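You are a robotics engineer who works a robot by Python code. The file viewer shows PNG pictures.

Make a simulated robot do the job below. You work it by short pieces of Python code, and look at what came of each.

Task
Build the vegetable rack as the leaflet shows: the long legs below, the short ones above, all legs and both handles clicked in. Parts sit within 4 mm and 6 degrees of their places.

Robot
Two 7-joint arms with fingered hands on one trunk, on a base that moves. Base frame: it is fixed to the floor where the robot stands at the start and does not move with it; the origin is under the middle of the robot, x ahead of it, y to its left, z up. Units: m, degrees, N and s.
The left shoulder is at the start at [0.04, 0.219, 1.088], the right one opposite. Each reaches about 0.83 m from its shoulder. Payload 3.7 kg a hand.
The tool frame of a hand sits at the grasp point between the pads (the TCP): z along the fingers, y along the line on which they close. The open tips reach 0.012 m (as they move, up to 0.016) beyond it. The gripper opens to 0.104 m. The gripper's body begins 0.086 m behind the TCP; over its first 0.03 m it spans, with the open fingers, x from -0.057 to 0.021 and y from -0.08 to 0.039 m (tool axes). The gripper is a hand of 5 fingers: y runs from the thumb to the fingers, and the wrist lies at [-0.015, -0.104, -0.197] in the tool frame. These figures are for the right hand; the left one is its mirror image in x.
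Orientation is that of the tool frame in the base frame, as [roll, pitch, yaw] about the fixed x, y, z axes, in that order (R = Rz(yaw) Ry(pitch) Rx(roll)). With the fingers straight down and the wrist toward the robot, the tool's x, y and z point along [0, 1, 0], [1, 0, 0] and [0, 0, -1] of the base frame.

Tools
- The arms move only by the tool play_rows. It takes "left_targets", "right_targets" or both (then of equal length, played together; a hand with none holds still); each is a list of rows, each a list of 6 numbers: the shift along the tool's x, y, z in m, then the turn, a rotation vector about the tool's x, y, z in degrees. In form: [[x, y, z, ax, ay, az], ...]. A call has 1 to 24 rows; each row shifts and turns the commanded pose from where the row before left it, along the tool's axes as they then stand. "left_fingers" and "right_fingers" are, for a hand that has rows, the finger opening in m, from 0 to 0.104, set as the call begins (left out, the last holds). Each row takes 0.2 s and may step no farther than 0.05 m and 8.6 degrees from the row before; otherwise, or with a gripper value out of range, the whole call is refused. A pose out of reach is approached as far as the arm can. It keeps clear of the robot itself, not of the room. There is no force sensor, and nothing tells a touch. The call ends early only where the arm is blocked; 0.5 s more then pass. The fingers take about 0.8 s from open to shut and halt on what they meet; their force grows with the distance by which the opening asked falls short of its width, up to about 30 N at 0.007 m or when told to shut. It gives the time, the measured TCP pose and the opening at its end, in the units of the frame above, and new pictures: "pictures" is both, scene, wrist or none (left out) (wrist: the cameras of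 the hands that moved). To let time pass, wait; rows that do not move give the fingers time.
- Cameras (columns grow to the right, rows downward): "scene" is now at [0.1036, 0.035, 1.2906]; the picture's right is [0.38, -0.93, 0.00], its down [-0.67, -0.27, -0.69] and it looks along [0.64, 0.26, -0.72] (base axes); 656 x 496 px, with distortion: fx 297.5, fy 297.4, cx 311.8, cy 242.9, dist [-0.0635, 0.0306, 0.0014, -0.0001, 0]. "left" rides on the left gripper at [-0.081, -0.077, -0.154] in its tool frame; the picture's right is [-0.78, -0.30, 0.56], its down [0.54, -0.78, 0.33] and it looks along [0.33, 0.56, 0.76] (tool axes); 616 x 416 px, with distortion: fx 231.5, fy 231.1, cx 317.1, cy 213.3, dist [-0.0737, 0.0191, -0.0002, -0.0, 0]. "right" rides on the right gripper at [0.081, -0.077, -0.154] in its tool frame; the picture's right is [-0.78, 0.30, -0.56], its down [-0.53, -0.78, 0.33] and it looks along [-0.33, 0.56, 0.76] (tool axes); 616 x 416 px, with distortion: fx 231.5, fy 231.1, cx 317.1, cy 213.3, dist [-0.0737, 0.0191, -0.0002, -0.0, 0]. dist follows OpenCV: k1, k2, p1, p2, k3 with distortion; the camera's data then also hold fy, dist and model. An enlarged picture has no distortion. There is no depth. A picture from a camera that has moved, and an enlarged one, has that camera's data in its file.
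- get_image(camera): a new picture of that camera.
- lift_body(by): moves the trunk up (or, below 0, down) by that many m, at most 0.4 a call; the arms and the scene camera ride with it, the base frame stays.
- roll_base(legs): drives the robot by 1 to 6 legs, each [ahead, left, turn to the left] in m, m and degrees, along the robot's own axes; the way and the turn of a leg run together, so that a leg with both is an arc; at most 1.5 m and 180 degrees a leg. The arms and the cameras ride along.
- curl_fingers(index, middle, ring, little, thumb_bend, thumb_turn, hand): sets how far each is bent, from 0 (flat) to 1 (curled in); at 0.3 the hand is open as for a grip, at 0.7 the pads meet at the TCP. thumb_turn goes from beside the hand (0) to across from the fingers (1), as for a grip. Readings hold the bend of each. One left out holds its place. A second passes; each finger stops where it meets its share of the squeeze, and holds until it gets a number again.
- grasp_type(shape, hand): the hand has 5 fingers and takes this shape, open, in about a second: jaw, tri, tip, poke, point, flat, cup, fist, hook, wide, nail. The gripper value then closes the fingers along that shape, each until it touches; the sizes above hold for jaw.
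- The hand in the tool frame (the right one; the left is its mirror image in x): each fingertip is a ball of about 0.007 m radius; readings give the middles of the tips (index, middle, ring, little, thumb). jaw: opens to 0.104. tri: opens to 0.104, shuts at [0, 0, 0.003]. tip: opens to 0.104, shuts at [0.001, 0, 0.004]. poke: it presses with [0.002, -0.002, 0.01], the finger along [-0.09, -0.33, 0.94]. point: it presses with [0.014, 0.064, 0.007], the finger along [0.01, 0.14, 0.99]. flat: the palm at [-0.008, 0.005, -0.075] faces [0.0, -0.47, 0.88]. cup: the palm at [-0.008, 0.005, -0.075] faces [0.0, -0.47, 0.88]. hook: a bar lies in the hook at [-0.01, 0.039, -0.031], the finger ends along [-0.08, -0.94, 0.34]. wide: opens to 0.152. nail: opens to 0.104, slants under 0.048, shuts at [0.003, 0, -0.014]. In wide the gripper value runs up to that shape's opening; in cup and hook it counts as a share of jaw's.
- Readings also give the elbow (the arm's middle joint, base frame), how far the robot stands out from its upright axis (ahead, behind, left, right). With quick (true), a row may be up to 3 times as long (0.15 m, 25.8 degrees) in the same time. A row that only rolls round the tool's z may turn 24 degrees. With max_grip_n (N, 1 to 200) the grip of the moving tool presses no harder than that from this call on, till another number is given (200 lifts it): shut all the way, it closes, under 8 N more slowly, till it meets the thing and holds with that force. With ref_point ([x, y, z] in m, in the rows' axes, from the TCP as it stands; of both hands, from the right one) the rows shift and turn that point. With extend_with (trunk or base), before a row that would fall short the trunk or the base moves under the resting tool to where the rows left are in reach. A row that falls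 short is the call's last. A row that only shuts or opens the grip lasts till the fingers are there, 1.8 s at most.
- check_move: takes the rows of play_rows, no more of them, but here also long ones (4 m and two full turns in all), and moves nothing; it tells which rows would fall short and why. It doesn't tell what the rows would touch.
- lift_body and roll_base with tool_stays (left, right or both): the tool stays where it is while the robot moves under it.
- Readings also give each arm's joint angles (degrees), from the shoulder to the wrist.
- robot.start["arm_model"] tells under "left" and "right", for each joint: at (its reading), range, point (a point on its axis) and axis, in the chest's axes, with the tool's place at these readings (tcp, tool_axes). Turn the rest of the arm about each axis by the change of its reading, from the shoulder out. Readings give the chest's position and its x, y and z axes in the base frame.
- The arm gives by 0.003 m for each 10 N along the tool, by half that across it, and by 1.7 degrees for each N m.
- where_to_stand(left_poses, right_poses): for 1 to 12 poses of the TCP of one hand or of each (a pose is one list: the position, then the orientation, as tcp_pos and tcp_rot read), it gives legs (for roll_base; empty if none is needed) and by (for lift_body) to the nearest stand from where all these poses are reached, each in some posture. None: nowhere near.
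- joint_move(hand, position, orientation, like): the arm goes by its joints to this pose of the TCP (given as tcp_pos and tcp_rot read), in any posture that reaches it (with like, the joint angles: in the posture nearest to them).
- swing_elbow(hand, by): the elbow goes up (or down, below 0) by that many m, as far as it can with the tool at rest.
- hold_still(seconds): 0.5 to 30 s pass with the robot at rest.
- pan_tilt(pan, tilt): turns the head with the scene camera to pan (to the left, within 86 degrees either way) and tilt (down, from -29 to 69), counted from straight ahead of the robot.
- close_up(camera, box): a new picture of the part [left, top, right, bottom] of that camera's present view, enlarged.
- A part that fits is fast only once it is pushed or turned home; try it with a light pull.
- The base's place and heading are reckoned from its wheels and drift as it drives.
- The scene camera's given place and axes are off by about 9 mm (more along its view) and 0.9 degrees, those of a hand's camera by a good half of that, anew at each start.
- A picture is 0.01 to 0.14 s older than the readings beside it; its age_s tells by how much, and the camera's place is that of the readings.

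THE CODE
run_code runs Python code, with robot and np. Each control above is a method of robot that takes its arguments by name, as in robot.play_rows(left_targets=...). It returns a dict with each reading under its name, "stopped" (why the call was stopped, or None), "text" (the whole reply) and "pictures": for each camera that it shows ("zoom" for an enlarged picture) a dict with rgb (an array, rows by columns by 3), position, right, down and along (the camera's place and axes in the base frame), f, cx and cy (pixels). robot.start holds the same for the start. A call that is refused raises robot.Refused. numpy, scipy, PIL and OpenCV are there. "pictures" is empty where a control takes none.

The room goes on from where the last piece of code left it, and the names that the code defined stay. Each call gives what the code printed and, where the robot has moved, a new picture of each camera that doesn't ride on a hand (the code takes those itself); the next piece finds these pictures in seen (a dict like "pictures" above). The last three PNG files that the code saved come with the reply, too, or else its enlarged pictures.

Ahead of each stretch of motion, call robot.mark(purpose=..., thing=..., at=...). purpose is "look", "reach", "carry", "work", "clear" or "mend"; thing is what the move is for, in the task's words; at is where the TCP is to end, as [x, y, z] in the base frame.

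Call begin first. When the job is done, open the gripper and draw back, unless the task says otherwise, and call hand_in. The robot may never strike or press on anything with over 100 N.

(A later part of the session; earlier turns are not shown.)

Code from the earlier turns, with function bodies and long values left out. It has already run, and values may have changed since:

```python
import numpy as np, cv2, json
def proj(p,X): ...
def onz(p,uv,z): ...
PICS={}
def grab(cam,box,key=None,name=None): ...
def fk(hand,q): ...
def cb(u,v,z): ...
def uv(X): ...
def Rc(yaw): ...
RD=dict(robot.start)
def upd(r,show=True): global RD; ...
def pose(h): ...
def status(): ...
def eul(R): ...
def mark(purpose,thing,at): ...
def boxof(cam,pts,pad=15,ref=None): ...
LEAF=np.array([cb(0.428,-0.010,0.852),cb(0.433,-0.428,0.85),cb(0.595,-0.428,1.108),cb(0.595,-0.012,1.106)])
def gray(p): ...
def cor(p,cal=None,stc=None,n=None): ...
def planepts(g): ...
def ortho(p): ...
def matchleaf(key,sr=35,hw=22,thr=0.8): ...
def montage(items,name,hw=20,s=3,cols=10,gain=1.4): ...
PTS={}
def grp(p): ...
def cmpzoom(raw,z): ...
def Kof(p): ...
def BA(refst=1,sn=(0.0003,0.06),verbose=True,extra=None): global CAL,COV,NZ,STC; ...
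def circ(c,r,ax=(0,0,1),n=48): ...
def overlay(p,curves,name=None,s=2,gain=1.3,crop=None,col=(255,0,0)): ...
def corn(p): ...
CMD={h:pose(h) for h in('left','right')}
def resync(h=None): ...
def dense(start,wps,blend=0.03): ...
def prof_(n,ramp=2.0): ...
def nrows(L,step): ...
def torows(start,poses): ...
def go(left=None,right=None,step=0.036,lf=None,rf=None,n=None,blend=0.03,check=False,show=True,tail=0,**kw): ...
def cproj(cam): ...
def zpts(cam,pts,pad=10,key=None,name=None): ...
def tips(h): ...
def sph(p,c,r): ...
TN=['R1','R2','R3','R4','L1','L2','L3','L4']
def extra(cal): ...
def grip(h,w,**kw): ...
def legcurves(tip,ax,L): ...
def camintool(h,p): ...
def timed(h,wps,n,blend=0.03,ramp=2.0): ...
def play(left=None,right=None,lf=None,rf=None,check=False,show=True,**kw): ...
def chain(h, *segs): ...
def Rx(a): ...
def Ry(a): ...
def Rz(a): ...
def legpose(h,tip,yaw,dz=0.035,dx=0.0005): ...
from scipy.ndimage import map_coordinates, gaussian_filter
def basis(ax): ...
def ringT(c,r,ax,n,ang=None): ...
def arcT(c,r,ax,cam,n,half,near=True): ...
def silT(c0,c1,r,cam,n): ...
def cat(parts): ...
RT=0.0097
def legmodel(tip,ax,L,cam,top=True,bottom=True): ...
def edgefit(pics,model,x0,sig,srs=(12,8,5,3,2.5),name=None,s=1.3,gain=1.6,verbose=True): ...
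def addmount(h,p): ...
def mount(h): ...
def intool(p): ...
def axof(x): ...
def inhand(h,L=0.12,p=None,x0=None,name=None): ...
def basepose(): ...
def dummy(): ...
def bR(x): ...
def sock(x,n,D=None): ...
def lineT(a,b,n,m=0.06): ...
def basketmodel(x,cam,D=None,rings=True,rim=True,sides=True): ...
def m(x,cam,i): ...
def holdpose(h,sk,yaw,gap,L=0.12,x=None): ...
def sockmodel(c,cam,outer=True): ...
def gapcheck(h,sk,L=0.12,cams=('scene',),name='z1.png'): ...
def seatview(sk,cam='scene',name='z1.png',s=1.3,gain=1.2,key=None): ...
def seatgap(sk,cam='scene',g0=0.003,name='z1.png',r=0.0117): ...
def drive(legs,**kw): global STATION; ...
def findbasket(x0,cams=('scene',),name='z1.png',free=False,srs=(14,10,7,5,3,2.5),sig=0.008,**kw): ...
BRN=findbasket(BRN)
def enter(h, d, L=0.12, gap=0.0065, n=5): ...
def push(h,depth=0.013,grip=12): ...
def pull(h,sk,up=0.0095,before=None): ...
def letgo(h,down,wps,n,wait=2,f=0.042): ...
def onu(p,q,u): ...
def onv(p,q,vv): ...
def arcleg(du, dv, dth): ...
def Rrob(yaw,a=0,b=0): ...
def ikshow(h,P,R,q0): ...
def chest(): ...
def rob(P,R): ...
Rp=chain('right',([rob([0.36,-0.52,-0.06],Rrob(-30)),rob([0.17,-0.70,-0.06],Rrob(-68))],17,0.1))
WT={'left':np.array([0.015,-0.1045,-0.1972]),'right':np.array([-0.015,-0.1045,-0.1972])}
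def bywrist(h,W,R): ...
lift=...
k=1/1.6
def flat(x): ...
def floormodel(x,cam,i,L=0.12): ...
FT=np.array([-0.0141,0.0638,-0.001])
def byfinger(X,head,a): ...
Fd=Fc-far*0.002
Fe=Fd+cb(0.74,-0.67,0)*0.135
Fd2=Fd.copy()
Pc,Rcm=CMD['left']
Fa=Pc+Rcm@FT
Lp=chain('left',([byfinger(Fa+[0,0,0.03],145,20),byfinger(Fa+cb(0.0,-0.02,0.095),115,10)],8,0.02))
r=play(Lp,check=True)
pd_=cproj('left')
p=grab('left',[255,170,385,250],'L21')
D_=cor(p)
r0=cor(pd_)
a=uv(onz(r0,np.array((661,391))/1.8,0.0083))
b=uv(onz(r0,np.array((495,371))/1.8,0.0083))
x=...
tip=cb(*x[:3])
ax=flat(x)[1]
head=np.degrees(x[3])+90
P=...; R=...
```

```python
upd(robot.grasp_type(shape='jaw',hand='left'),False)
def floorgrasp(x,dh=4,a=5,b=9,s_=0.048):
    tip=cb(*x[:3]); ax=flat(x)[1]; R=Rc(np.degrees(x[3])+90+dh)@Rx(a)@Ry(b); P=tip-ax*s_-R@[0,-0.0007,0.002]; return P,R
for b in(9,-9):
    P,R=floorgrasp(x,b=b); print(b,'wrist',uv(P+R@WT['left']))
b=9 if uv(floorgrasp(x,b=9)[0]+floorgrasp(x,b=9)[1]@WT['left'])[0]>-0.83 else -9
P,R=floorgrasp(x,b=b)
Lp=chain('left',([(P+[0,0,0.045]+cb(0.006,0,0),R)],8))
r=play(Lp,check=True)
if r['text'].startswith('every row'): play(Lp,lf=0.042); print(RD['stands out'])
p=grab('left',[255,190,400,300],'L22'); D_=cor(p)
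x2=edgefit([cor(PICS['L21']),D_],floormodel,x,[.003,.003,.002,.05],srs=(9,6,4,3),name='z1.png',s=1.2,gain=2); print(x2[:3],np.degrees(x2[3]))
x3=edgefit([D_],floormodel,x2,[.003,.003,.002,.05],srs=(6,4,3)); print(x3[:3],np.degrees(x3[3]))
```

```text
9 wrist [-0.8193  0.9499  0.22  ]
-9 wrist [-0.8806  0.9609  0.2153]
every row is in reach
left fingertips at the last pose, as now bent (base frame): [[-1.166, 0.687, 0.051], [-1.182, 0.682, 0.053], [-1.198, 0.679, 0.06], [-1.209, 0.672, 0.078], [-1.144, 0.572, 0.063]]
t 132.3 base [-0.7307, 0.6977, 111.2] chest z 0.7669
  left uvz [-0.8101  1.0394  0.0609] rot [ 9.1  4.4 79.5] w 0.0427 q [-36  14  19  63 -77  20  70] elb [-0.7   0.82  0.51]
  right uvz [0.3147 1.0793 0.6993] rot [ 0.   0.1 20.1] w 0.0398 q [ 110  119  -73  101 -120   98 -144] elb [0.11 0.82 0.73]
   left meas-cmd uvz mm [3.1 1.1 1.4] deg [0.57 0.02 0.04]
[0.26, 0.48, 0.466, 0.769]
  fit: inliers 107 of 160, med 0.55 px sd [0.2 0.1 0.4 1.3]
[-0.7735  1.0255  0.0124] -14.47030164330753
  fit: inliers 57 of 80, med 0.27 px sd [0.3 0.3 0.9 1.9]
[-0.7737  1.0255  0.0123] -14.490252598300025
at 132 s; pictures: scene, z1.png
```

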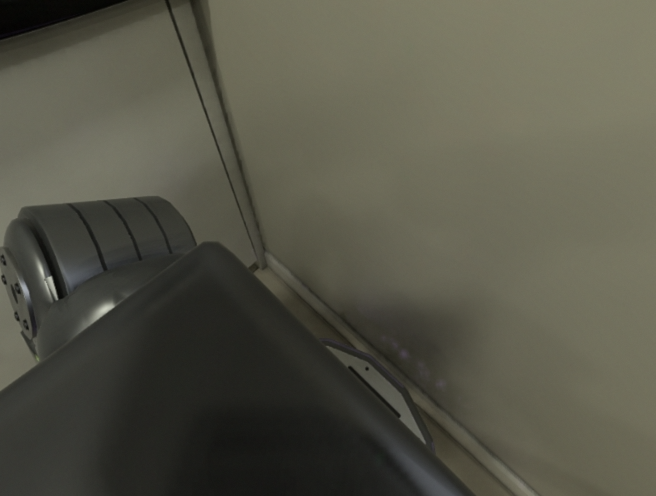

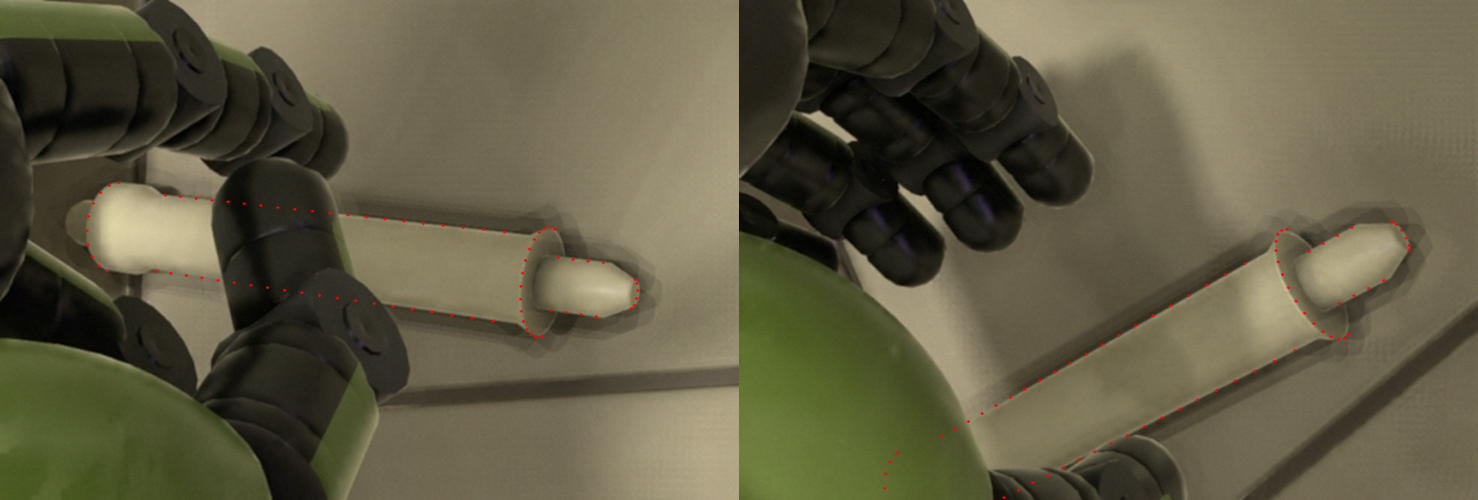

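```python
P,R=floorgrasp(x2,dh=3,a=3.5,b=6); P=P-cb(0.002,0.0008,0.0008)
Lp=chain('left',([(P+[0,0,0.02],R),(P,R)],7,0.01))
r=play(Lp,check=True)
if r['text'].startswith('every row'): play(Lp); print(RD['stands out'])
def sidemodel(y,cam,i,L=0.12):
    ax=np.array([-1,y[3],y[4]]);ax/=np.linalg.norm(ax); tip=np.array(y[:3])
    return cat([silT(tip-ax*0.027,tip-ax*(L+0.005),RT,cam,24),ringT(tip-ax*0.0195,0.0117,ax,24),silT(tip-ax*0.007,tip-ax*0.017,0.0056,cam,5),ringT(tip,0.003,ax,8)])
def inside(y0,name='z1.png'):
    p=grab('left',[255,190,400,300]); y=edgefit([intool(p)],sidemodel,y0,[.003,.003,.002,.05,.05],srs=(14,9,6,4,3),name=name,s=1.3,gain=2)
    ax=np.array([-1,y[3],y[4]]); print('tip',y[:3],'at thumb',y[:3]+ax*y[0],'angles',np.round(np.degrees(np.arctan(y[3:])),1)); return y
Pm,Rm=pose('left'); t_=Rm.T@(cb(*x2[:3])-Pm); a_=Rm.T@flat(x2)[1]; print(t_,a_)
SIDE=inside([*t_,-a_[1]/a_[0],-a_[2]/a_[0]])
```

```text
every row is in reach
left fingertips at the last pose, as now bent (base frame): [[-1.166, 0.654, 0.008], [-1.183, 0.65, 0.01], [-1.199, 0.648, 0.015], [-1.213, 0.648, 0.029], [-1.16, 0.597, 0.013]]
t 134.7 base [-0.7307, 0.6977, 111.2] chest z 0.7669
  left uvz [-0.8225  1.038   0.0144] rot [ 6.4  2.9 78.8] w 0.0427 q [-21  14  29  35 -67  34  45] elb [-0.7   0.89  0.48]
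  right uvz [0.3148 1.0791 0.6993] rot [ 0.   0.1 20.1] w 0.0398 q [ 110  119  -73  101 -120   98 -144] elb [0.11 0.82 0.72]
   left meas-cmd uvz mm [-0.9  0.5  0.9] deg [0.69 0.28 0.27]
[0.26, 0.48, 0.496, 0.769]
[-0.0505 -0.0027 -0.0035] [-0.9924 -0.0574 -0.1086]
  fit: inliers 56 of 90, med 0.44 px sd [0.2 0.3 0.6 4.6 9. ]
tip [-0.0506  0.0001 -0.0025] at thumb [0.     0.0027 0.0024] angles [-3.  -5.4]
at 135 s; pictures: scene, z1.png
```

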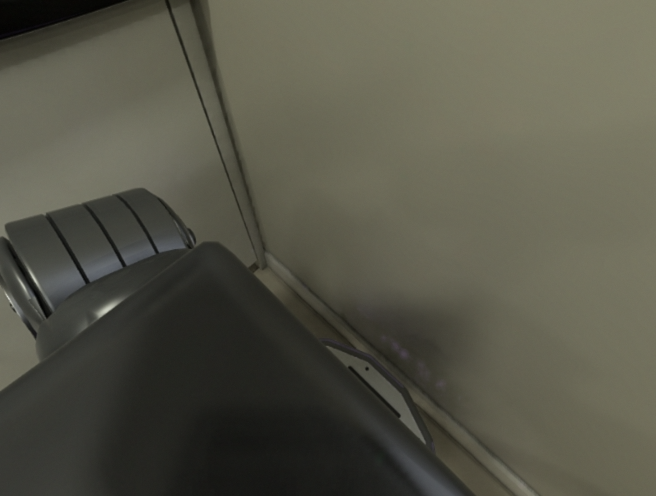

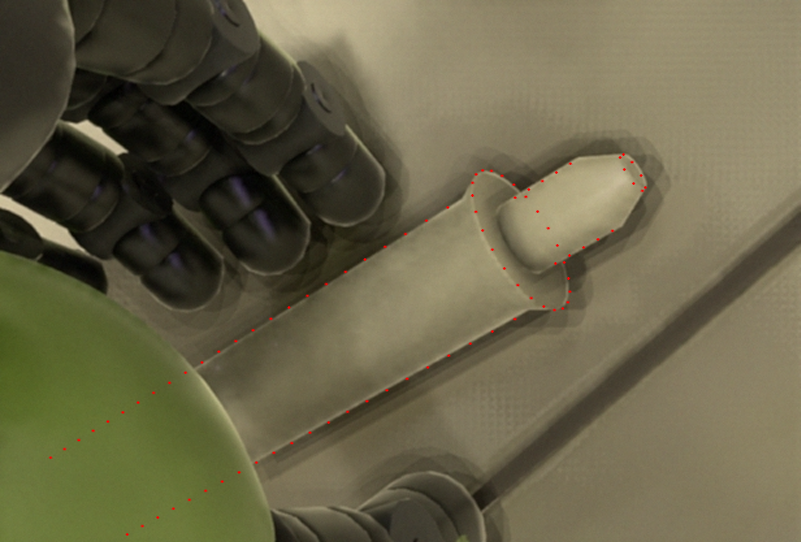

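```python
grip('left',0.016,max_grip_n=8); print(RD['left_bend'])
SIDE=inside([SIDE[0],-0.001,SIDE[2],0,SIDE[4]])
```

```text
left w 0.0165 tips [[-0.006, 0.014, 0.0039], [0.011, 0.0144, 0.0027], [0.0281, 0.0121, 0.0009], [0.042, 0.011, -0.012], [-0.002, -0.016, 0.0026]] meas-cmd [-0.9  0.6  1. ] t 136.4
[0.65, 0.65, 0.66, 0.69, 0.63, 1.0]
  fit: inliers 43 of 90, med 0.73 px sd [0.2 0.3 0.7 5.1 9.1]
tip [-0.0509  0.0022 -0.0031] at thumb [ 0.     -0.0005  0.0018] angles [ 3.1 -5.5]
at 136 s; pictures: scene, z1.png
```

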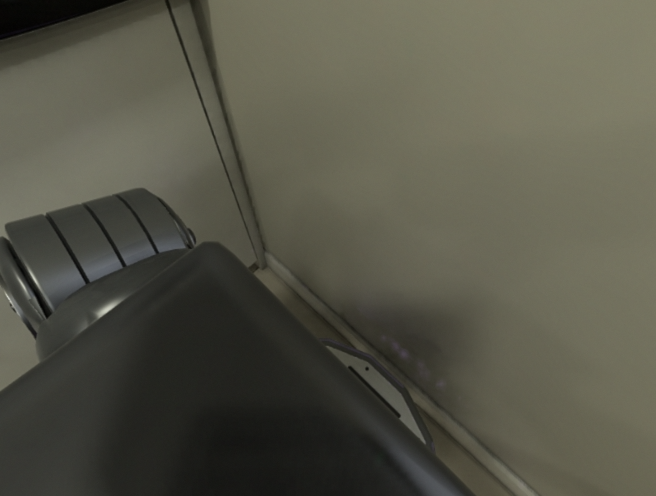

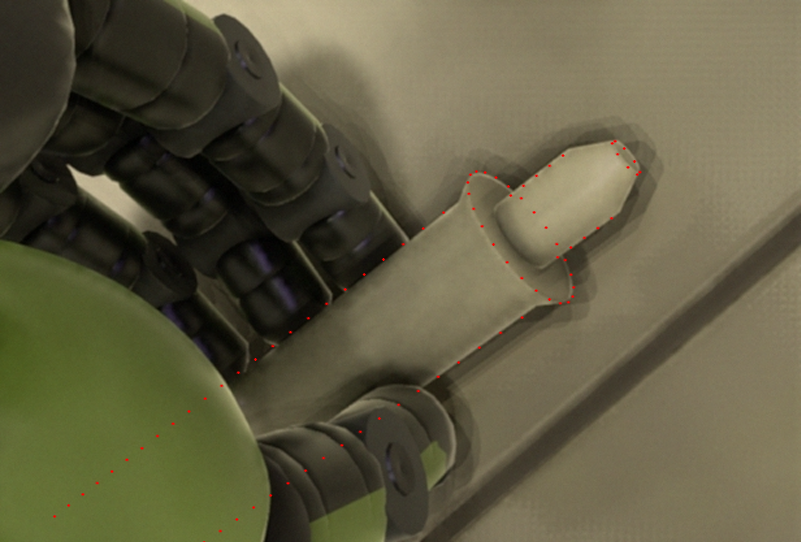

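```python
P,R=CMD['left']
Lp=chain('left',([(P+cb(0.004,0,0.012),R),(P+cb(0.04,0,0.022),R)],6,0.008))
play(Lp); print(RD['left_fingertips'],RD['stands out'])
SIDE=inside(SIDE)
```

```text
t 138.0 base [-0.7307, 0.6977, 111.2] chest z 0.7669
  left uvz [-0.7833  1.0371  0.0364] rot [ 6.2  3.1 78.6] w 0.0151 q [-31  11  21  55 -72  25  60] elb [-0.68  0.84  0.49]
  right uvz [0.3148 1.0791 0.6993] rot [ 0.   0.1 20.1] w 0.0398 q [ 110  119  -72  101 -120   98 -144] elb [0.11 0.82 0.73]
   left meas-cmd uvz mm [-1.7 -0.4  0.9] deg [0.45 0.12 0.09]
[[-0.006, 0.014, 0.0039], [0.0107, 0.014, 0.0039], [0.0282, 0.0098, 0.0001], [0.0423, 0.0104, -0.0123], [0.0, -0.0176, 0.0024]] [0.26, 0.48, 0.453, 0.769]
  fit: inliers 18 of 90, med 1.19 px sd [ 0.3  0.5  1.   7.  11.8]
tip [-0.0498  0.002  -0.0033] at thumb [ 0.     -0.0019 -0.0006] angles [ 4.4 -3.1]
at 138 s; pictures: scene, z1.png
```

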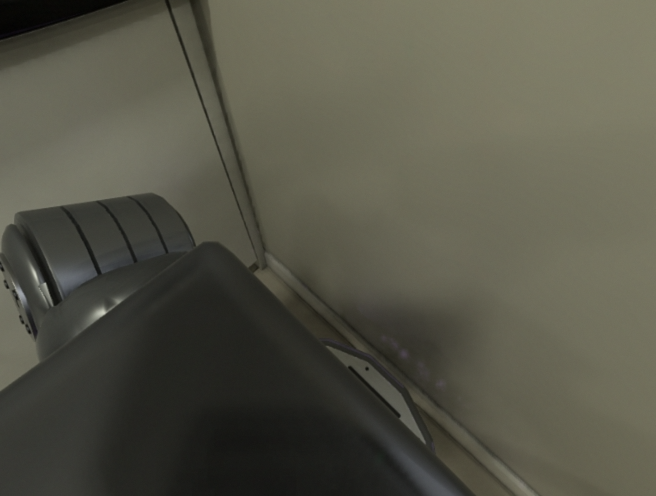

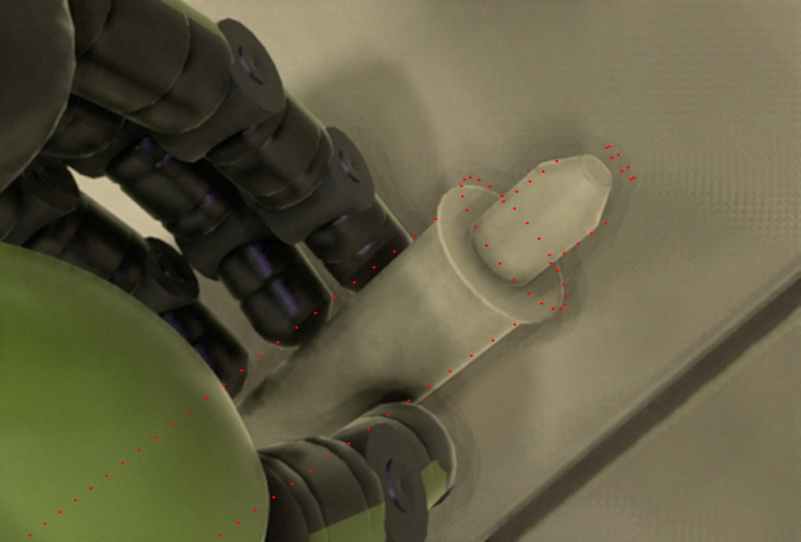

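```python
def genax(y): return np.array([-np.cos(y[3])*np.cos(y[4]),np.sin(y[4]),-np.sin(y[3])*np.cos(y[4])])
def genmodel(y,cam,i,L=0.12):
    ax=genax(y); tip=np.array(y[:3])
    return cat([silT(tip-ax*0.03,tip-ax*(L+0.005),RT,cam,24),arcT(tip-ax*0.0195,0.0117,ax,cam,28,130),silT(tip-ax*0.007,tip-ax*0.017,0.0056,cam,5),ringT(tip,0.003,ax,10),arcT(tip-ax*(0.0195+L),0.0117,ax,cam,14,90)])
def ingen(ths,piv=(-0.002,-0.001,0.002),s_=0.049,name='z1.png',box=(255,190,410,300)):
    p=intool(grab('left',box)); best=None; im=gaussian_filter(np.sqrt(p['rgb'].astype(np.float32)+4).mean(2),1.0); gm=np.hypot(*np.gradient(im))
    for th in ths:
        y0=[0,0,0,np.radians(th),0.04]; y0[:3]=np.array(piv)+genax(y0)*s_
        y=edgefit([p],genmodel,y0,[.003,.003,.003,.1,.08],srs=(16,10,6,4,3),verbose=False)
        q=proj(p,genmodel(y,p['position'],0)[0]); sc=np.minimum(map_coordinates(gm,[q[:,1],q[:,0]],order=1),0.15).mean()
        if best is None or sc>best[0]: best=(sc,y)
    y=edgefit([p],genmodel,best[1],[.003,.003,.003,.1,.08],srs=(3,2.5),name=name,s=1.3,gain=2); ax=genax(y)
    T=np.array(RD['left_fingertips']); th=T[4]; s0=(y[:3]-th)@ax
    print('angle',np.round(np.degrees(y[3:]),1),'tip',y[:3],'axis at thumb',y[:3]-ax*s0,'tip-thumb %.4f'%s0,'dist of tips to axis',np.round(np.linalg.norm(np.cross(T-y[:3],ax),axis=1),4)); return y
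GEN=ingen([10,15,20,25],name='z2.png')
P,R=CMD['left']
play(chain('left',([(P+cb(0.0,0,0.045),R)],7))); print(RD['left_fingertips'])
GEN=ingen([25,35,45,55])
```

```text
fit: inliers 53 of 110, med 0.58 px sd [ 0.2  0.3  0.6 10.   6.1]
angle [17.9  0.4] tip [-0.0477 -0.0009 -0.011 ] axis at thumb [-0.0005 -0.0012  0.0042] tip-thumb 0.0496 dist of tips to axis [0.0152 0.0157 0.0169 0.0312 0.0165]
t 139.7 base [-0.7307, 0.6977, 111.2] chest z 0.7657
  left uvz [-0.7807  1.0356  0.0816] rot [ 6.2  3.2 78.8] w 0.0154 q [-41  15  15  72 -81  18  80] elb [-0.7   0.8   0.52]
  right uvz [0.3147 1.0793 0.6993] rot [ 0.   0.1 20.1] w 0.0398 q [ 110  119  -72  101 -120   98 -144] elb [0.11 0.82 0.73]
   left meas-cmd uvz mm [ 0.9 -1.9  1.1] deg [0.35 0.14 0.3 ]
[[-0.006, 0.014, 0.0039], [0.0107, 0.014, 0.0039], [0.028, 0.0078, -0.0001], [0.0423, 0.0104, -0.0123], [0.0, -0.0176, 0.0024]]
  fit: inliers 30 of 110, med 1.05 px sd [ 0.4  0.5  0.8  5.  11.4]
angle [50.9  8.3] tip [-0.0315  0.0044 -0.0344] axis at thumb [ 0.0004 -0.003   0.0048] tip-thumb 0.0512 dist of tips to axis [0.0167 0.0197 0.0276 0.0459 0.0148]
at 140 s; pictures: scene, z2.png, z1.png
```

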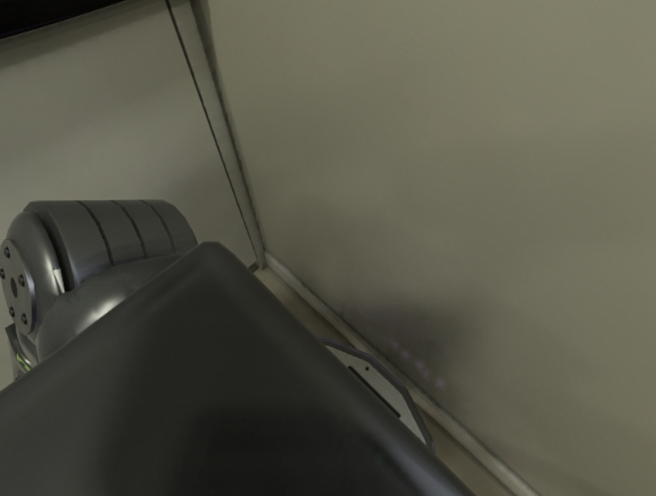

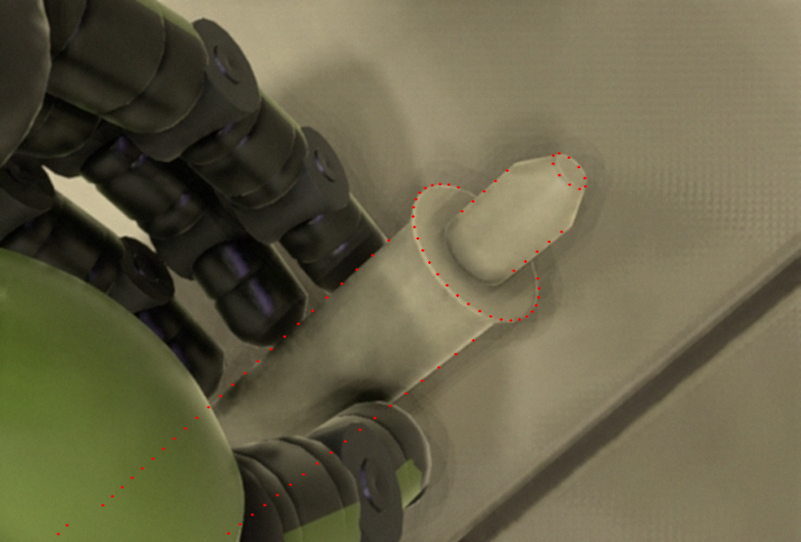

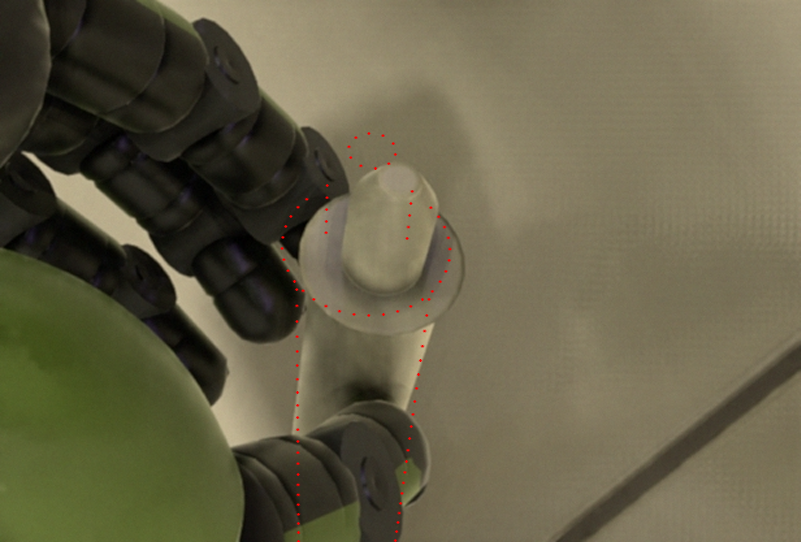

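```python
P,R=CMD['left']; R2=Rc(80)
play(chain('left',([(P+cb(-0.004,0.004,0.036),R2)],9))); print(RD['left_fingertips'],RD['stands out'])
GEN=ingen([70,76,82,88],box=(240,190,410,305))
```

```text
t 141.8 base [-0.7307, 0.6977, 111.2] chest z 0.7657
  left uvz [-0.7848  1.0403  0.1166] rot [ 0.6 -0.4 79.9] w 0.0148 q [-46  18  17  78 -76  24  84] elb [-0.72  0.78  0.54]
  right uvz [0.3147 1.0792 0.6993] rot [ 0.   0.1 20.1] w 0.0398 q [ 110  119  -72  101 -120   98 -144] elb [0.11 0.82 0.73]
   left meas-cmd uvz mm [ 0.8 -1.1  0.1] deg [ 0.5   0.52 -0.1 ]
[[-0.006, 0.014, 0.0039], [0.0107, 0.014, 0.0039], [0.028, 0.0078, -0.0001], [0.0423, 0.0104, -0.0123], [0.0, -0.0176, 0.0024]] [0.26, 0.48, 0.466, 0.769]
  fit: inliers 85 of 110, med 0.34 px sd [0.3 0.3 0.6 1.5 2.1]
angle [78.5  3.6] tip [-0.0116  0.0025 -0.0418] axis at thumb [-0.0023 -0.0005  0.004 ] tip-thumb 0.0468 dist of tips to axis [0.0148 0.0194 0.0316 0.0481 0.0174]
at 142 s; pictures: scene, z1.png
```

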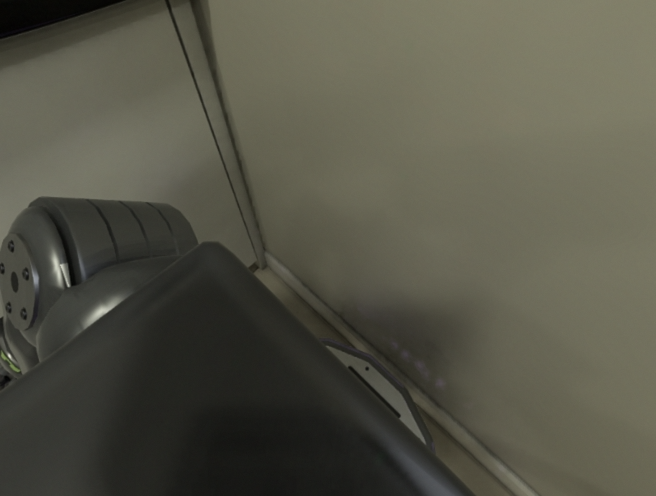

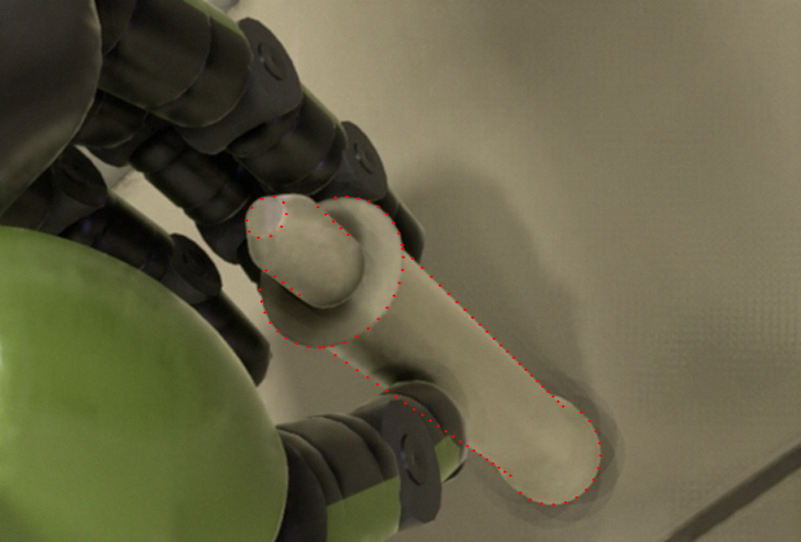

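```python
grip('left',0.0105,max_grip_n=5); print(RD['left_bend'])
GEN=ingen([76,82],box=(240,190,410,305))
```

```text
left w 0.0136 tips [[-0.0058, 0.0134, 0.0053], [0.011, 0.0121, 0.004], [0.0279, 0.007, -0.0009], [0.0423, 0.0104, -0.0123], [0.0016, -0.0158, 0.0022]] meas-cmd [ 0.8 -1.1 -0. ] t 142.5
[0.64, 0.67, 0.7, 0.7, 0.64, 1.0]
  fit: inliers 83 of 110, med 0.37 px sd [0.3 0.3 0.6 1.5 2.2]
angle [77.7  5.8] tip [-0.0122  0.006  -0.0427] axis at thumb [-0.0018  0.001   0.0047] tip-thumb 0.0487 dist of tips to axis [0.0129 0.0169 0.0308 0.0475 0.0174]
at 143 s; pictures: scene, z1.png
```

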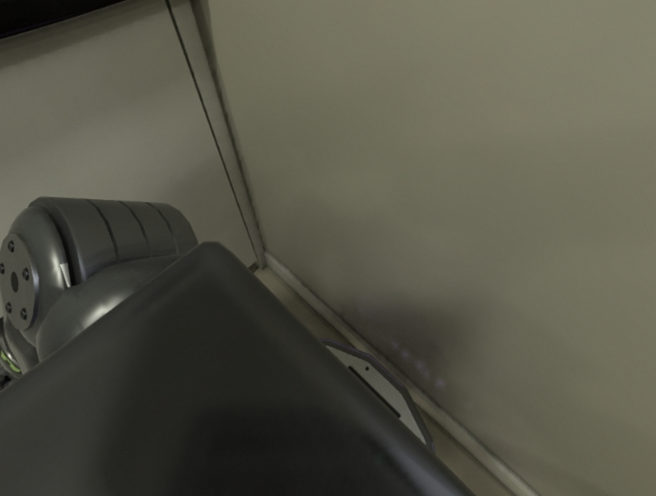

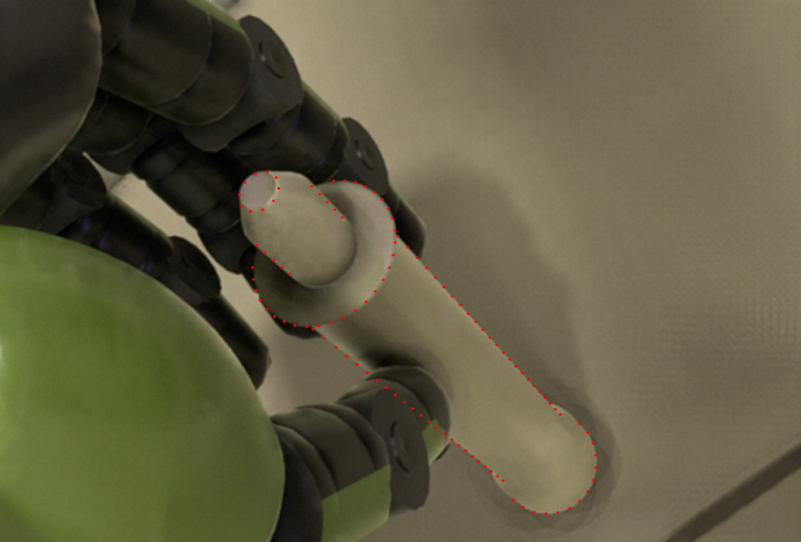

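```python
lift(0.06)
g1=ingen([78],box=(240,190,410,305)); ax=genax(g1); pv=g1[:3]-ax*((g1[2]-0.004)/ax[2])
if abs(pv[0]+0.002)<0.002:
    drive([arcleg(0.10,-0.27,0)])
    g1=ingen([78],box=(240,190,410,305))
    lift(0.40)
    GEN=ingen([78],box=(240,190,410,305)); print(RD['left_fingertips'])
```

```text
t 143.8 base [-0.7307, 0.6977, 111.2] chest z 0.8255
  left uvz [-0.7861  1.0404  0.1752] rot [ 0.6 -0.4 80. ] w 0.012 q [-46  17  18  78 -76  24  84] elb [-0.72  0.79  0.61]
  right uvz [0.3145 1.078  0.7581] rot [ 0.   0.1 20.1] w 0.0398 q [ 110  119  -73  101 -120   98 -144] elb [0.11 0.82 0.78]
[0.26, 0.471, 0.466, 0.769] [-0.063, 0.408]
  fit: inliers 80 of 110, med 0.31 px sd [0.3 0.4 0.6 1.5 2.3]
angle [78.5  4.1] tip [-0.0115  0.0038 -0.0426] axis at thumb [-0.0019  0.0004  0.0044] tip-thumb 0.0480 dist of tips to axis [0.0141 0.0169 0.031  0.0479 0.0158]
t 146.1 base [-0.5347, 0.4927, 110.6] chest z 0.8256
  left uvz [-0.6852  0.7699  0.1761] rot [ 0.5 -0.4 79.5] w 0.012 q [-46  17  18  78 -76  24  84] elb [-0.62  0.51  0.6 ]
  right uvz [0.4163 0.8007 0.7583] rot [ 0.1  0.1 19.7] w 0.0398 q [ 110  119  -73  101 -120   98 -144] elb [0.21 0.55 0.79]
  base uv [-0.295   0.6645] station 7
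  fit: inliers 85 of 110, med 0.31 px sd [0.3 0.3 0.6 1.5 2.2]
angle [78.6  4.3] tip [-0.0111  0.0043 -0.0418] axis at thumb [-0.0018  0.0008  0.0044] tip-thumb 0.0473 dist of tips to axis [0.0137 0.0165 0.0308 0.0477 0.0162]
t 151.6 base [-0.5346, 0.4927, 110.6] chest z 1.2228
  left uvz [-0.6838  0.7706  0.5764] rot [ 0.5 -0.4 79.5] w 0.0108 q [-46  17  18  78 -76  24  84] elb [-0.62  0.51  1.  ]
  right uvz [0.4167 0.8014 1.159 ] rot [ 0.1  0.1 19.7] w 0.0398 q [ 111  119  -72  100 -120   99 -144] elb [0.21 0.55 1.18]
[0.26, 0.299, 0.466, 0.77] [-0.464, 0.008]
  fit: inliers 74 of 110, med 0.45 px sd [0.3 0.3 0.6 1.6 2.1]
angle [80.   4.1] tip [-0.0103  0.0034 -0.042 ] axis at thumb [-0.0021  0.0001  0.0039] tip-thumb 0.0467 dist of tips to axis [0.0142 0.0173 0.0313 0.0468 0.0162]
[[-0.0062, 0.0136, 0.0054], [0.0116, 0.0107, 0.0038], [0.0284, 0.0061, 0.0], [0.042, 0.0083, -0.0114], [-0.0002, -0.0159, 0.0024]]
at 152 s; pictures: scene, z1.png
```

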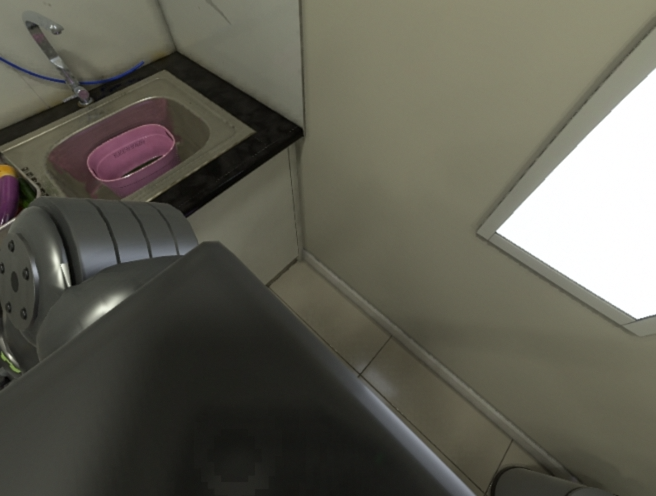

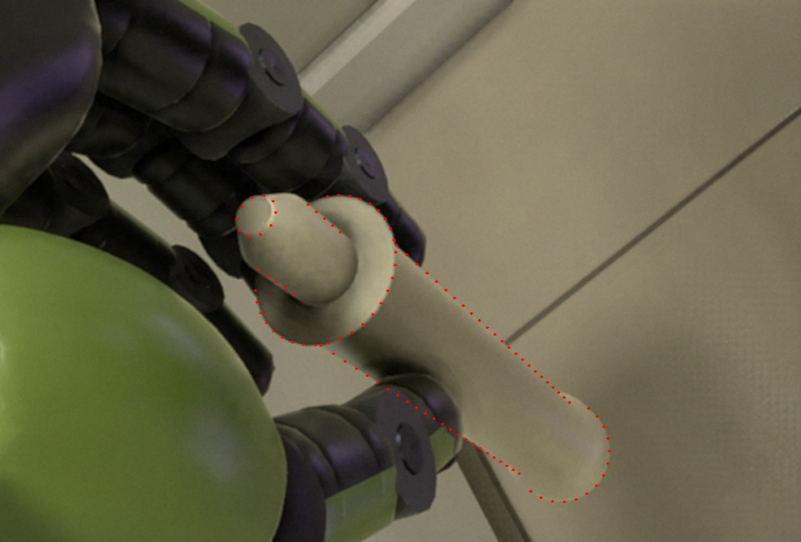

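```python
qa=np.array(RD['left_joint angles'])
def simjoint(qa,qb):
    for s_ in np.linspace(0,1,7):
        q=qa+(qb-qa)*s_;p_,R,pts=fk('left',q);print('  ',np.round(s_,2),p_,'tilt %.0f'%np.degrees(np.arccos(-R[2,2])),'elbow',np.round(pts[3],2),'q6 %.0f'%q[5])
qb=ikshow('left',[0.40,0.22,-0.06],Rrob(-10),[97,72,-66,134,85,-86,48]); simjoint(qa,qb)
for P_,yaw,q0 in(([0.33,0.33,-0.50],10,[-10,40,-50,110,0,-55,90]),([0.30,0.36,-0.55],20,[-20,30,-30,100,-20,-45,90])):
    qm=ikshow('left',P_,Rrob(yaw),q0); simjoint(qa,qm)
```

```text
left [0.4, 0.22, -0.06] err 0.0000 [ 98.  66. -68. 130.  82. -89.  53.] elbow [0.18 0.5  0.03] wrist [0.3  0.25 0.14]
   0.0 [ 0.0901  0.3966 -0.6473] tilt 1 elbow [-0.16  0.32 -0.22] q6 24
   0.17 [ 0.4022  0.3661 -0.5184] tilt 31 elbow [-0.05  0.36 -0.27] q6 5
   0.33 [ 0.5725  0.3131 -0.3336] tilt 48 elbow [ 0.07  0.39 -0.26] q6 -13
   0.5 [ 0.6291  0.2451 -0.1783] tilt 52 elbow [ 0.16  0.42 -0.21] q6 -32
   0.67 [ 0.6023  0.1886 -0.0871] tilt 43 elbow [ 0.21  0.45 -0.12] q6 -51
   0.83 [ 0.5195  0.1785 -0.0583] tilt 24 elbow [ 0.22  0.48 -0.04] q6 -70
code83:5: RuntimeWarning: invalid value encountered in arccos
  q=qa+(qb-qa)*s_;p_,R,pts=fk('left',q);print('  ',np.round(s_,2),p_,'tilt %.0f'%np.degrees(np.arccos(-R[2,2])),'elbow',np.round(pts[3],2),'q6 %.0f'%q[5])
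   1.0 [ 0.4   0.22 -0.06] tilt nan elbow [0.18 0.5  0.03] q6 -89
left [0.33, 0.33, -0.5] err 0.0000 [ -5.  64. -45. 113.  -2. -47.  81.] elbow [ 0.04  0.5  -0.15] wrist [ 0.22  0.33 -0.3 ]
   0.0 [ 0.0901  0.3966 -0.6473] tilt 1 elbow [-0.16  0.32 -0.22] q6 24
   0.17 [ 0.2175  0.3852 -0.6104] tilt 12 elbow [-0.13  0.36 -0.23] q6 12
   0.33 [ 0.3066  0.3628 -0.5675] tilt 19 elbow [-0.09  0.39 -0.24] q6 0
   0.5 [ 0.3589  0.3388 -0.532 ] tilt 21 elbow [-0.05  0.42 -0.23] q6 -12
   0.67 [ 0.3782  0.3211 -0.5104] tilt 18 elbow [-0.01  0.45 -0.21] q6 -24
   0.83 [ 0.3677  0.3166 -0.5021] tilt 11 elbow [ 0.02  0.48 -0.18] q6 -36
   1.0 [ 0.33  0.33 -0.5 ] tilt nan elbow [ 0.04  0.5  -0.15] q6 -47
left [0.3, 0.36, -0.55] err 0.0000 [-21.  53. -28. 105.  -9. -45.  81.] elbow [-0.01  0.46 -0.19] wrist [ 0.2   0.34 -0.35]
   0.0 [ 0.0901  0.3966 -0.6473] tilt 1 elbow [-0.16  0.32 -0.22] q6 24
   0.17 [ 0.183   0.3992 -0.6216] tilt 9 elbow [-0.14  0.35 -0.23] q6 13
   0.33 [ 0.2521  0.3939 -0.5941] tilt 14 elbow [-0.11  0.37 -0.23] q6 1
   0.5 [ 0.2976  0.3843 -0.5715] tilt 16 elbow [-0.09  0.4  -0.23] q6 -10
   0.67 [ 0.3203  0.3733 -0.5574] tilt 14 elbow [-0.06  0.42 -0.22] q6 -22
   0.83 [ 0.3209  0.3641 -0.5514] tilt 8 elbow [-0.04  0.44 -0.21] q6 -33
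   1.0 [ 0.3   0.36 -0.55] tilt nan elbow [-0.01  0.46 -0.19] q6 -45
at 152 s; pictures: none, as the robot has not moved
```

```python
mark('mend','fallen long leg',sock(BRN,'FR')+[0,0,0.1])
P,R=rob([0.30,0.36,-0.55],Rrob(20))
upd(robot.joint_move(hand='left',position=[float(a) for a in P],orientation=eul(R),like=[-21,53,-28,105,-9,-45,81])); CMD['left']=(P,R)
GEN=ingen([79],box=(240,190,410,305))
Lp=chain('left',([bywrist('left',[0.335,0.29,-0.14],Rrob(10,0)),bywrist('left',[0.335,0.27,0.03],Rrob(0,0)),rob([0.39,0.26,-0.06],Rrob(-10))],20,0.08))
Rp=chain('right',([rob([0.36,-0.52,-0.06],Rrob(-30)),rob([0.40,-0.20,-0.06],Rrob(10))],20,0.1))
r=play(Lp,Rp,check=True)
if r['text'].startswith('every row') and RD['left_joint angles'][5]<0:
    play(Lp,Rp); GEN=ingen([79],box=(240,190,410,305)); print(RD['stands out'])
```

```text
Traceback (most recent call last):
  File "code84", line 4, in <module>
    upd(robot.joint_move(hand='left',position=[float(a) for a in P],orientation=eul(R),like=[-21,53,-28,105,-9,-45,81])); CMD['left']=(P,R)
        ~~~~~~~~~~~~~~~~^^^^^^^^^^^^^^^^^^^^^^^^^^^^^^^^^^^^^^^^^^^^^^^^^^^^^^^^^^^^^^^^^^^^^^^^^^^^^^^^^^^^^^^^^^^^^^^
Refused: it found no way there; nothing moved
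at 152 s; pictures: scene
```

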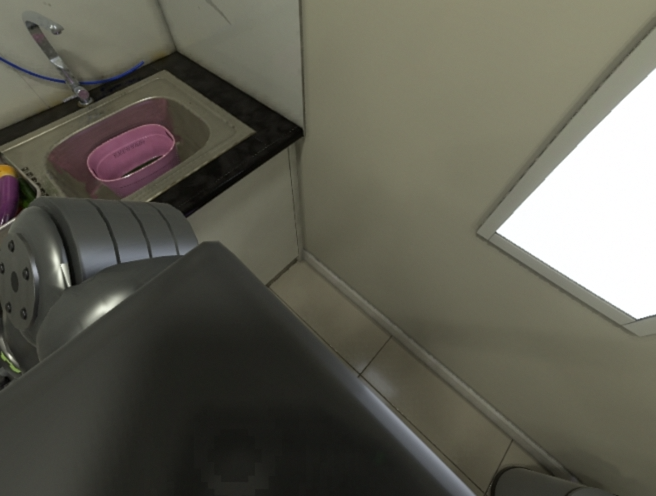

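```python
def jointrows(h,qb,n):
    qa=np.array(RD[h+'_joint angles']); p0,R0,_=fk(h,qa); P,R=CMD[h]; out=[]
    for t in prof_(n):
        p1,R1,_=fk(h,qa+(np.array(qb)-qa)*t); out.append((P+R@R0.T@(p1-p0),R@R0.T@R1))
    return out
Lp=jointrows('left',[-21,53,-28,105,-9,-45,81],13)
r=play(Lp,check=True)
if r['text'].startswith('every row'):
    play(Lp); GEN=ingen([79],box=(240,190,410,305)); print(RD['stands out'])
```

```text
every row is in reach
left fingertips at the last pose, as now bent (base frame): [[-0.979, 0.657, 0.671], [-0.991, 0.644, 0.672], [-1.001, 0.63, 0.676], [-1.013, 0.622, 0.688], [-0.965, 0.631, 0.673]]
t 155.3 base [-0.5347, 0.4927, 110.6] chest z 1.2263
  left uvz [-0.6405  0.9775  0.677 ] rot [  0.3  -0.2 106.7] w 0.01 q [-18  56 -33 104 -10 -45  86] elb [-0.77  0.68  1.04]
  right uvz [0.4158 0.801  1.1592] rot [ 0.1  0.1 19.7] w 0.0398 q [ 111  119  -73  101 -120   98 -144] elb [0.21 0.55 1.18]
   left meas-cmd uvz mm [-0.7 -1.4  2.1] deg [ 0.42  0.7  -0.46]
  fit: inliers 87 of 110, med 0.30 px sd [0.3 0.3 0.5 1.6 2. ]
angle [81.9  2. ] tip [-0.0088  0.0016 -0.0422] axis at thumb [-0.0023 -0.0001  0.0035] tip-thumb 0.0462 dist of tips to axis [0.0135 0.0175 0.0304 0.0465 0.0171]
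[0.347, 0.296, 0.553, 0.77]
at 155 s; pictures: scene, z1.png
```

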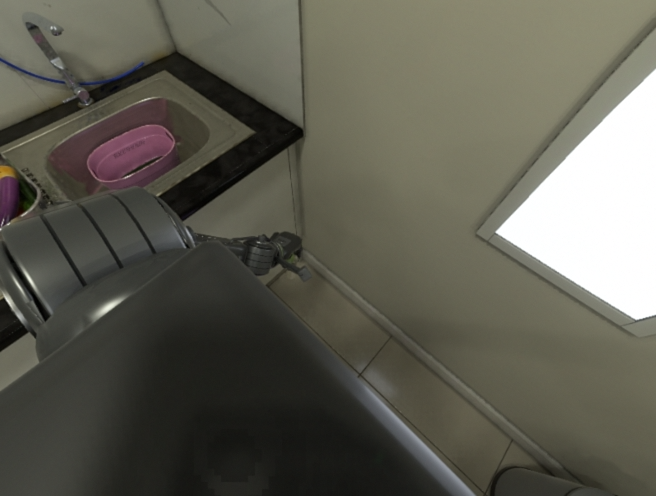

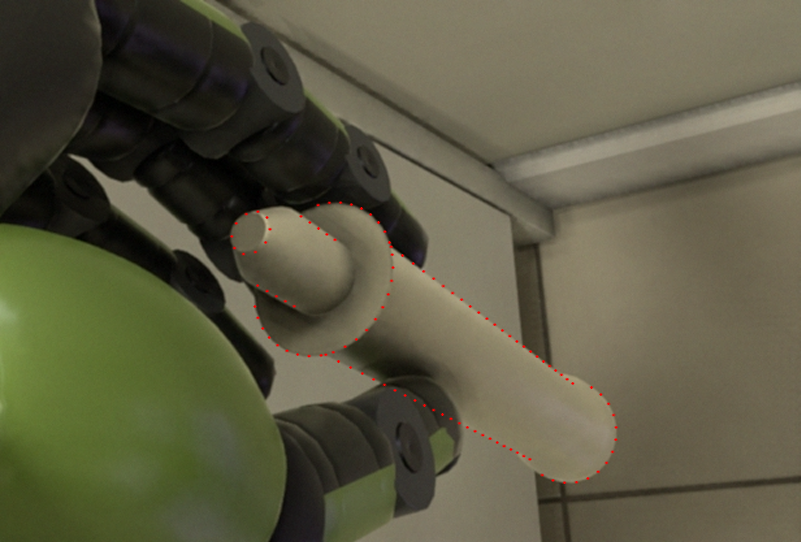

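```python
Lp=chain('left',([bywrist('left',[0.335,0.29,-0.14],Rrob(10,0)),bywrist('left',[0.335,0.28,0.03],Rrob(0,0)),rob([0.39,0.30,-0.06],Rrob(-10))],20,0.08))
Rp=chain('right',([rob([0.36,-0.52,-0.06],Rrob(-30)),rob([0.40,-0.16,-0.06],Rrob(10))],20,0.1))
r=play(Lp,Rp,check=True)
if r['text'].startswith('every row'):
    play(Lp,Rp); GEN=ingen([82],box=(240,190,410,305)); print(RD['stands out'])
```

```text
every row is in reach
left fingertips at the last pose, as now bent (base frame): [[-0.938, 0.76, 1.164], [-0.955, 0.755, 1.164], [-0.97, 0.746, 1.168], [-0.985, 0.745, 1.18], [-0.939, 0.729, 1.165]]
right fingertips at the last pose, as now bent (base frame): [[-0.54, 0.935, 1.161], [-0.526, 0.944, 1.161], [-0.512, 0.954, 1.164], [-0.501, 0.963, 1.177], [-0.506, 0.889, 1.162]]
t 160.4 base [-0.5347, 0.4927, 110.6] chest z 1.2249
  left uvz [-0.5675  1.0594  1.1686] rot [ 0.3 -0.4 77. ] w 0.01 q [  58   68  -18  129   81 -101   38] elb [-0.8   0.84  1.18]
  right uvz [-0.1146  1.046   1.1666] rot [-0.2  0.1 97.8] w 0.0398 q [ 110   56  -80  131  -98   88 -114] elb [0.19 0.86 1.3 ]
   left meas-cmd uvz mm [ 4.4 -4.   2.3] deg [ 0.46  0.2  -0.21]
   right meas-cmd uvz mm [-2.7 -5.   0.3] deg [-0.07 -0.21  0.59]
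  fit: inliers 93 of 110, med 0.27 px sd [0.3 0.3 0.5 1.6 1.9]
angle [83.   2.1] tip [-0.0079  0.0018 -0.0423] axis at thumb [-0.0023  0.0001  0.0035] tip-thumb 0.0462 dist of tips to axis [0.0134 0.0174 0.0303 0.0462 0.0173]
[0.458, 0.295, 0.59, 0.535]
at 160 s; pictures: scene, z1.png
```

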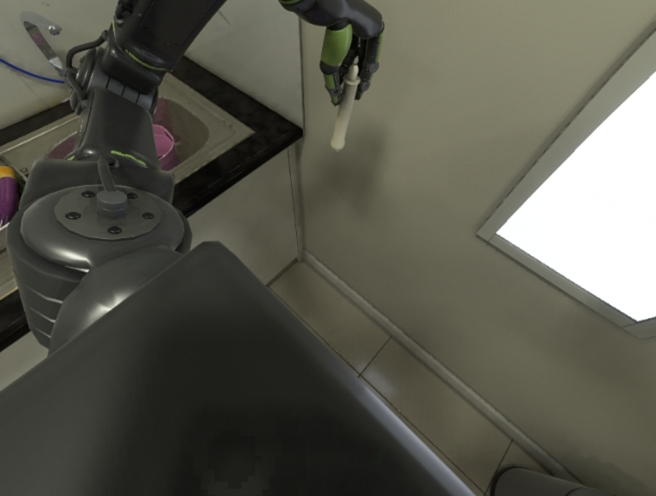

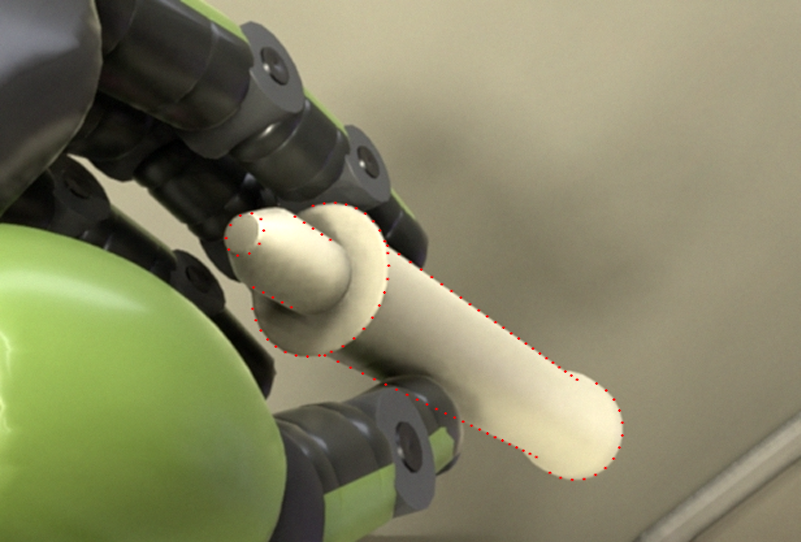

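```python
resync()
mark('reach','long leg',PTS['R3']-[0,0,0.035])
drive([arcleg(0.07,-0.55,-88.5)])
upd(robot.pan_tilt(pan=2,tilt=45),False)
s=cor(cproj('scene')); print('cam',uv(s['position']))
overlay(s,[[PTS[n] for n in TN],LEAF],'z1.png',s=1.6)
```

```text
t 165.1 base [-0.2409, 0.0018, 20.0] chest z 1.2254
  left uvz [0.1771 0.3675 1.1673] rot [  0.2  -0.4 -13.4] w 0.01 q [  58   69  -18  129   81 -101   38] elb [-0.04  0.6   1.18]
  right uvz [ 0.1607 -0.0859  1.1658] rot [-0.1  0.2  7.5] w 0.0398 q [ 110   56  -80  131  -98   88 -114] elb [-0.03 -0.39  1.29]
  base uv [-0.2204  0.0973] station 8
cam [-0.1079  0.0916  1.435 ]
at 167 s; pictures: scene, z1.png
```

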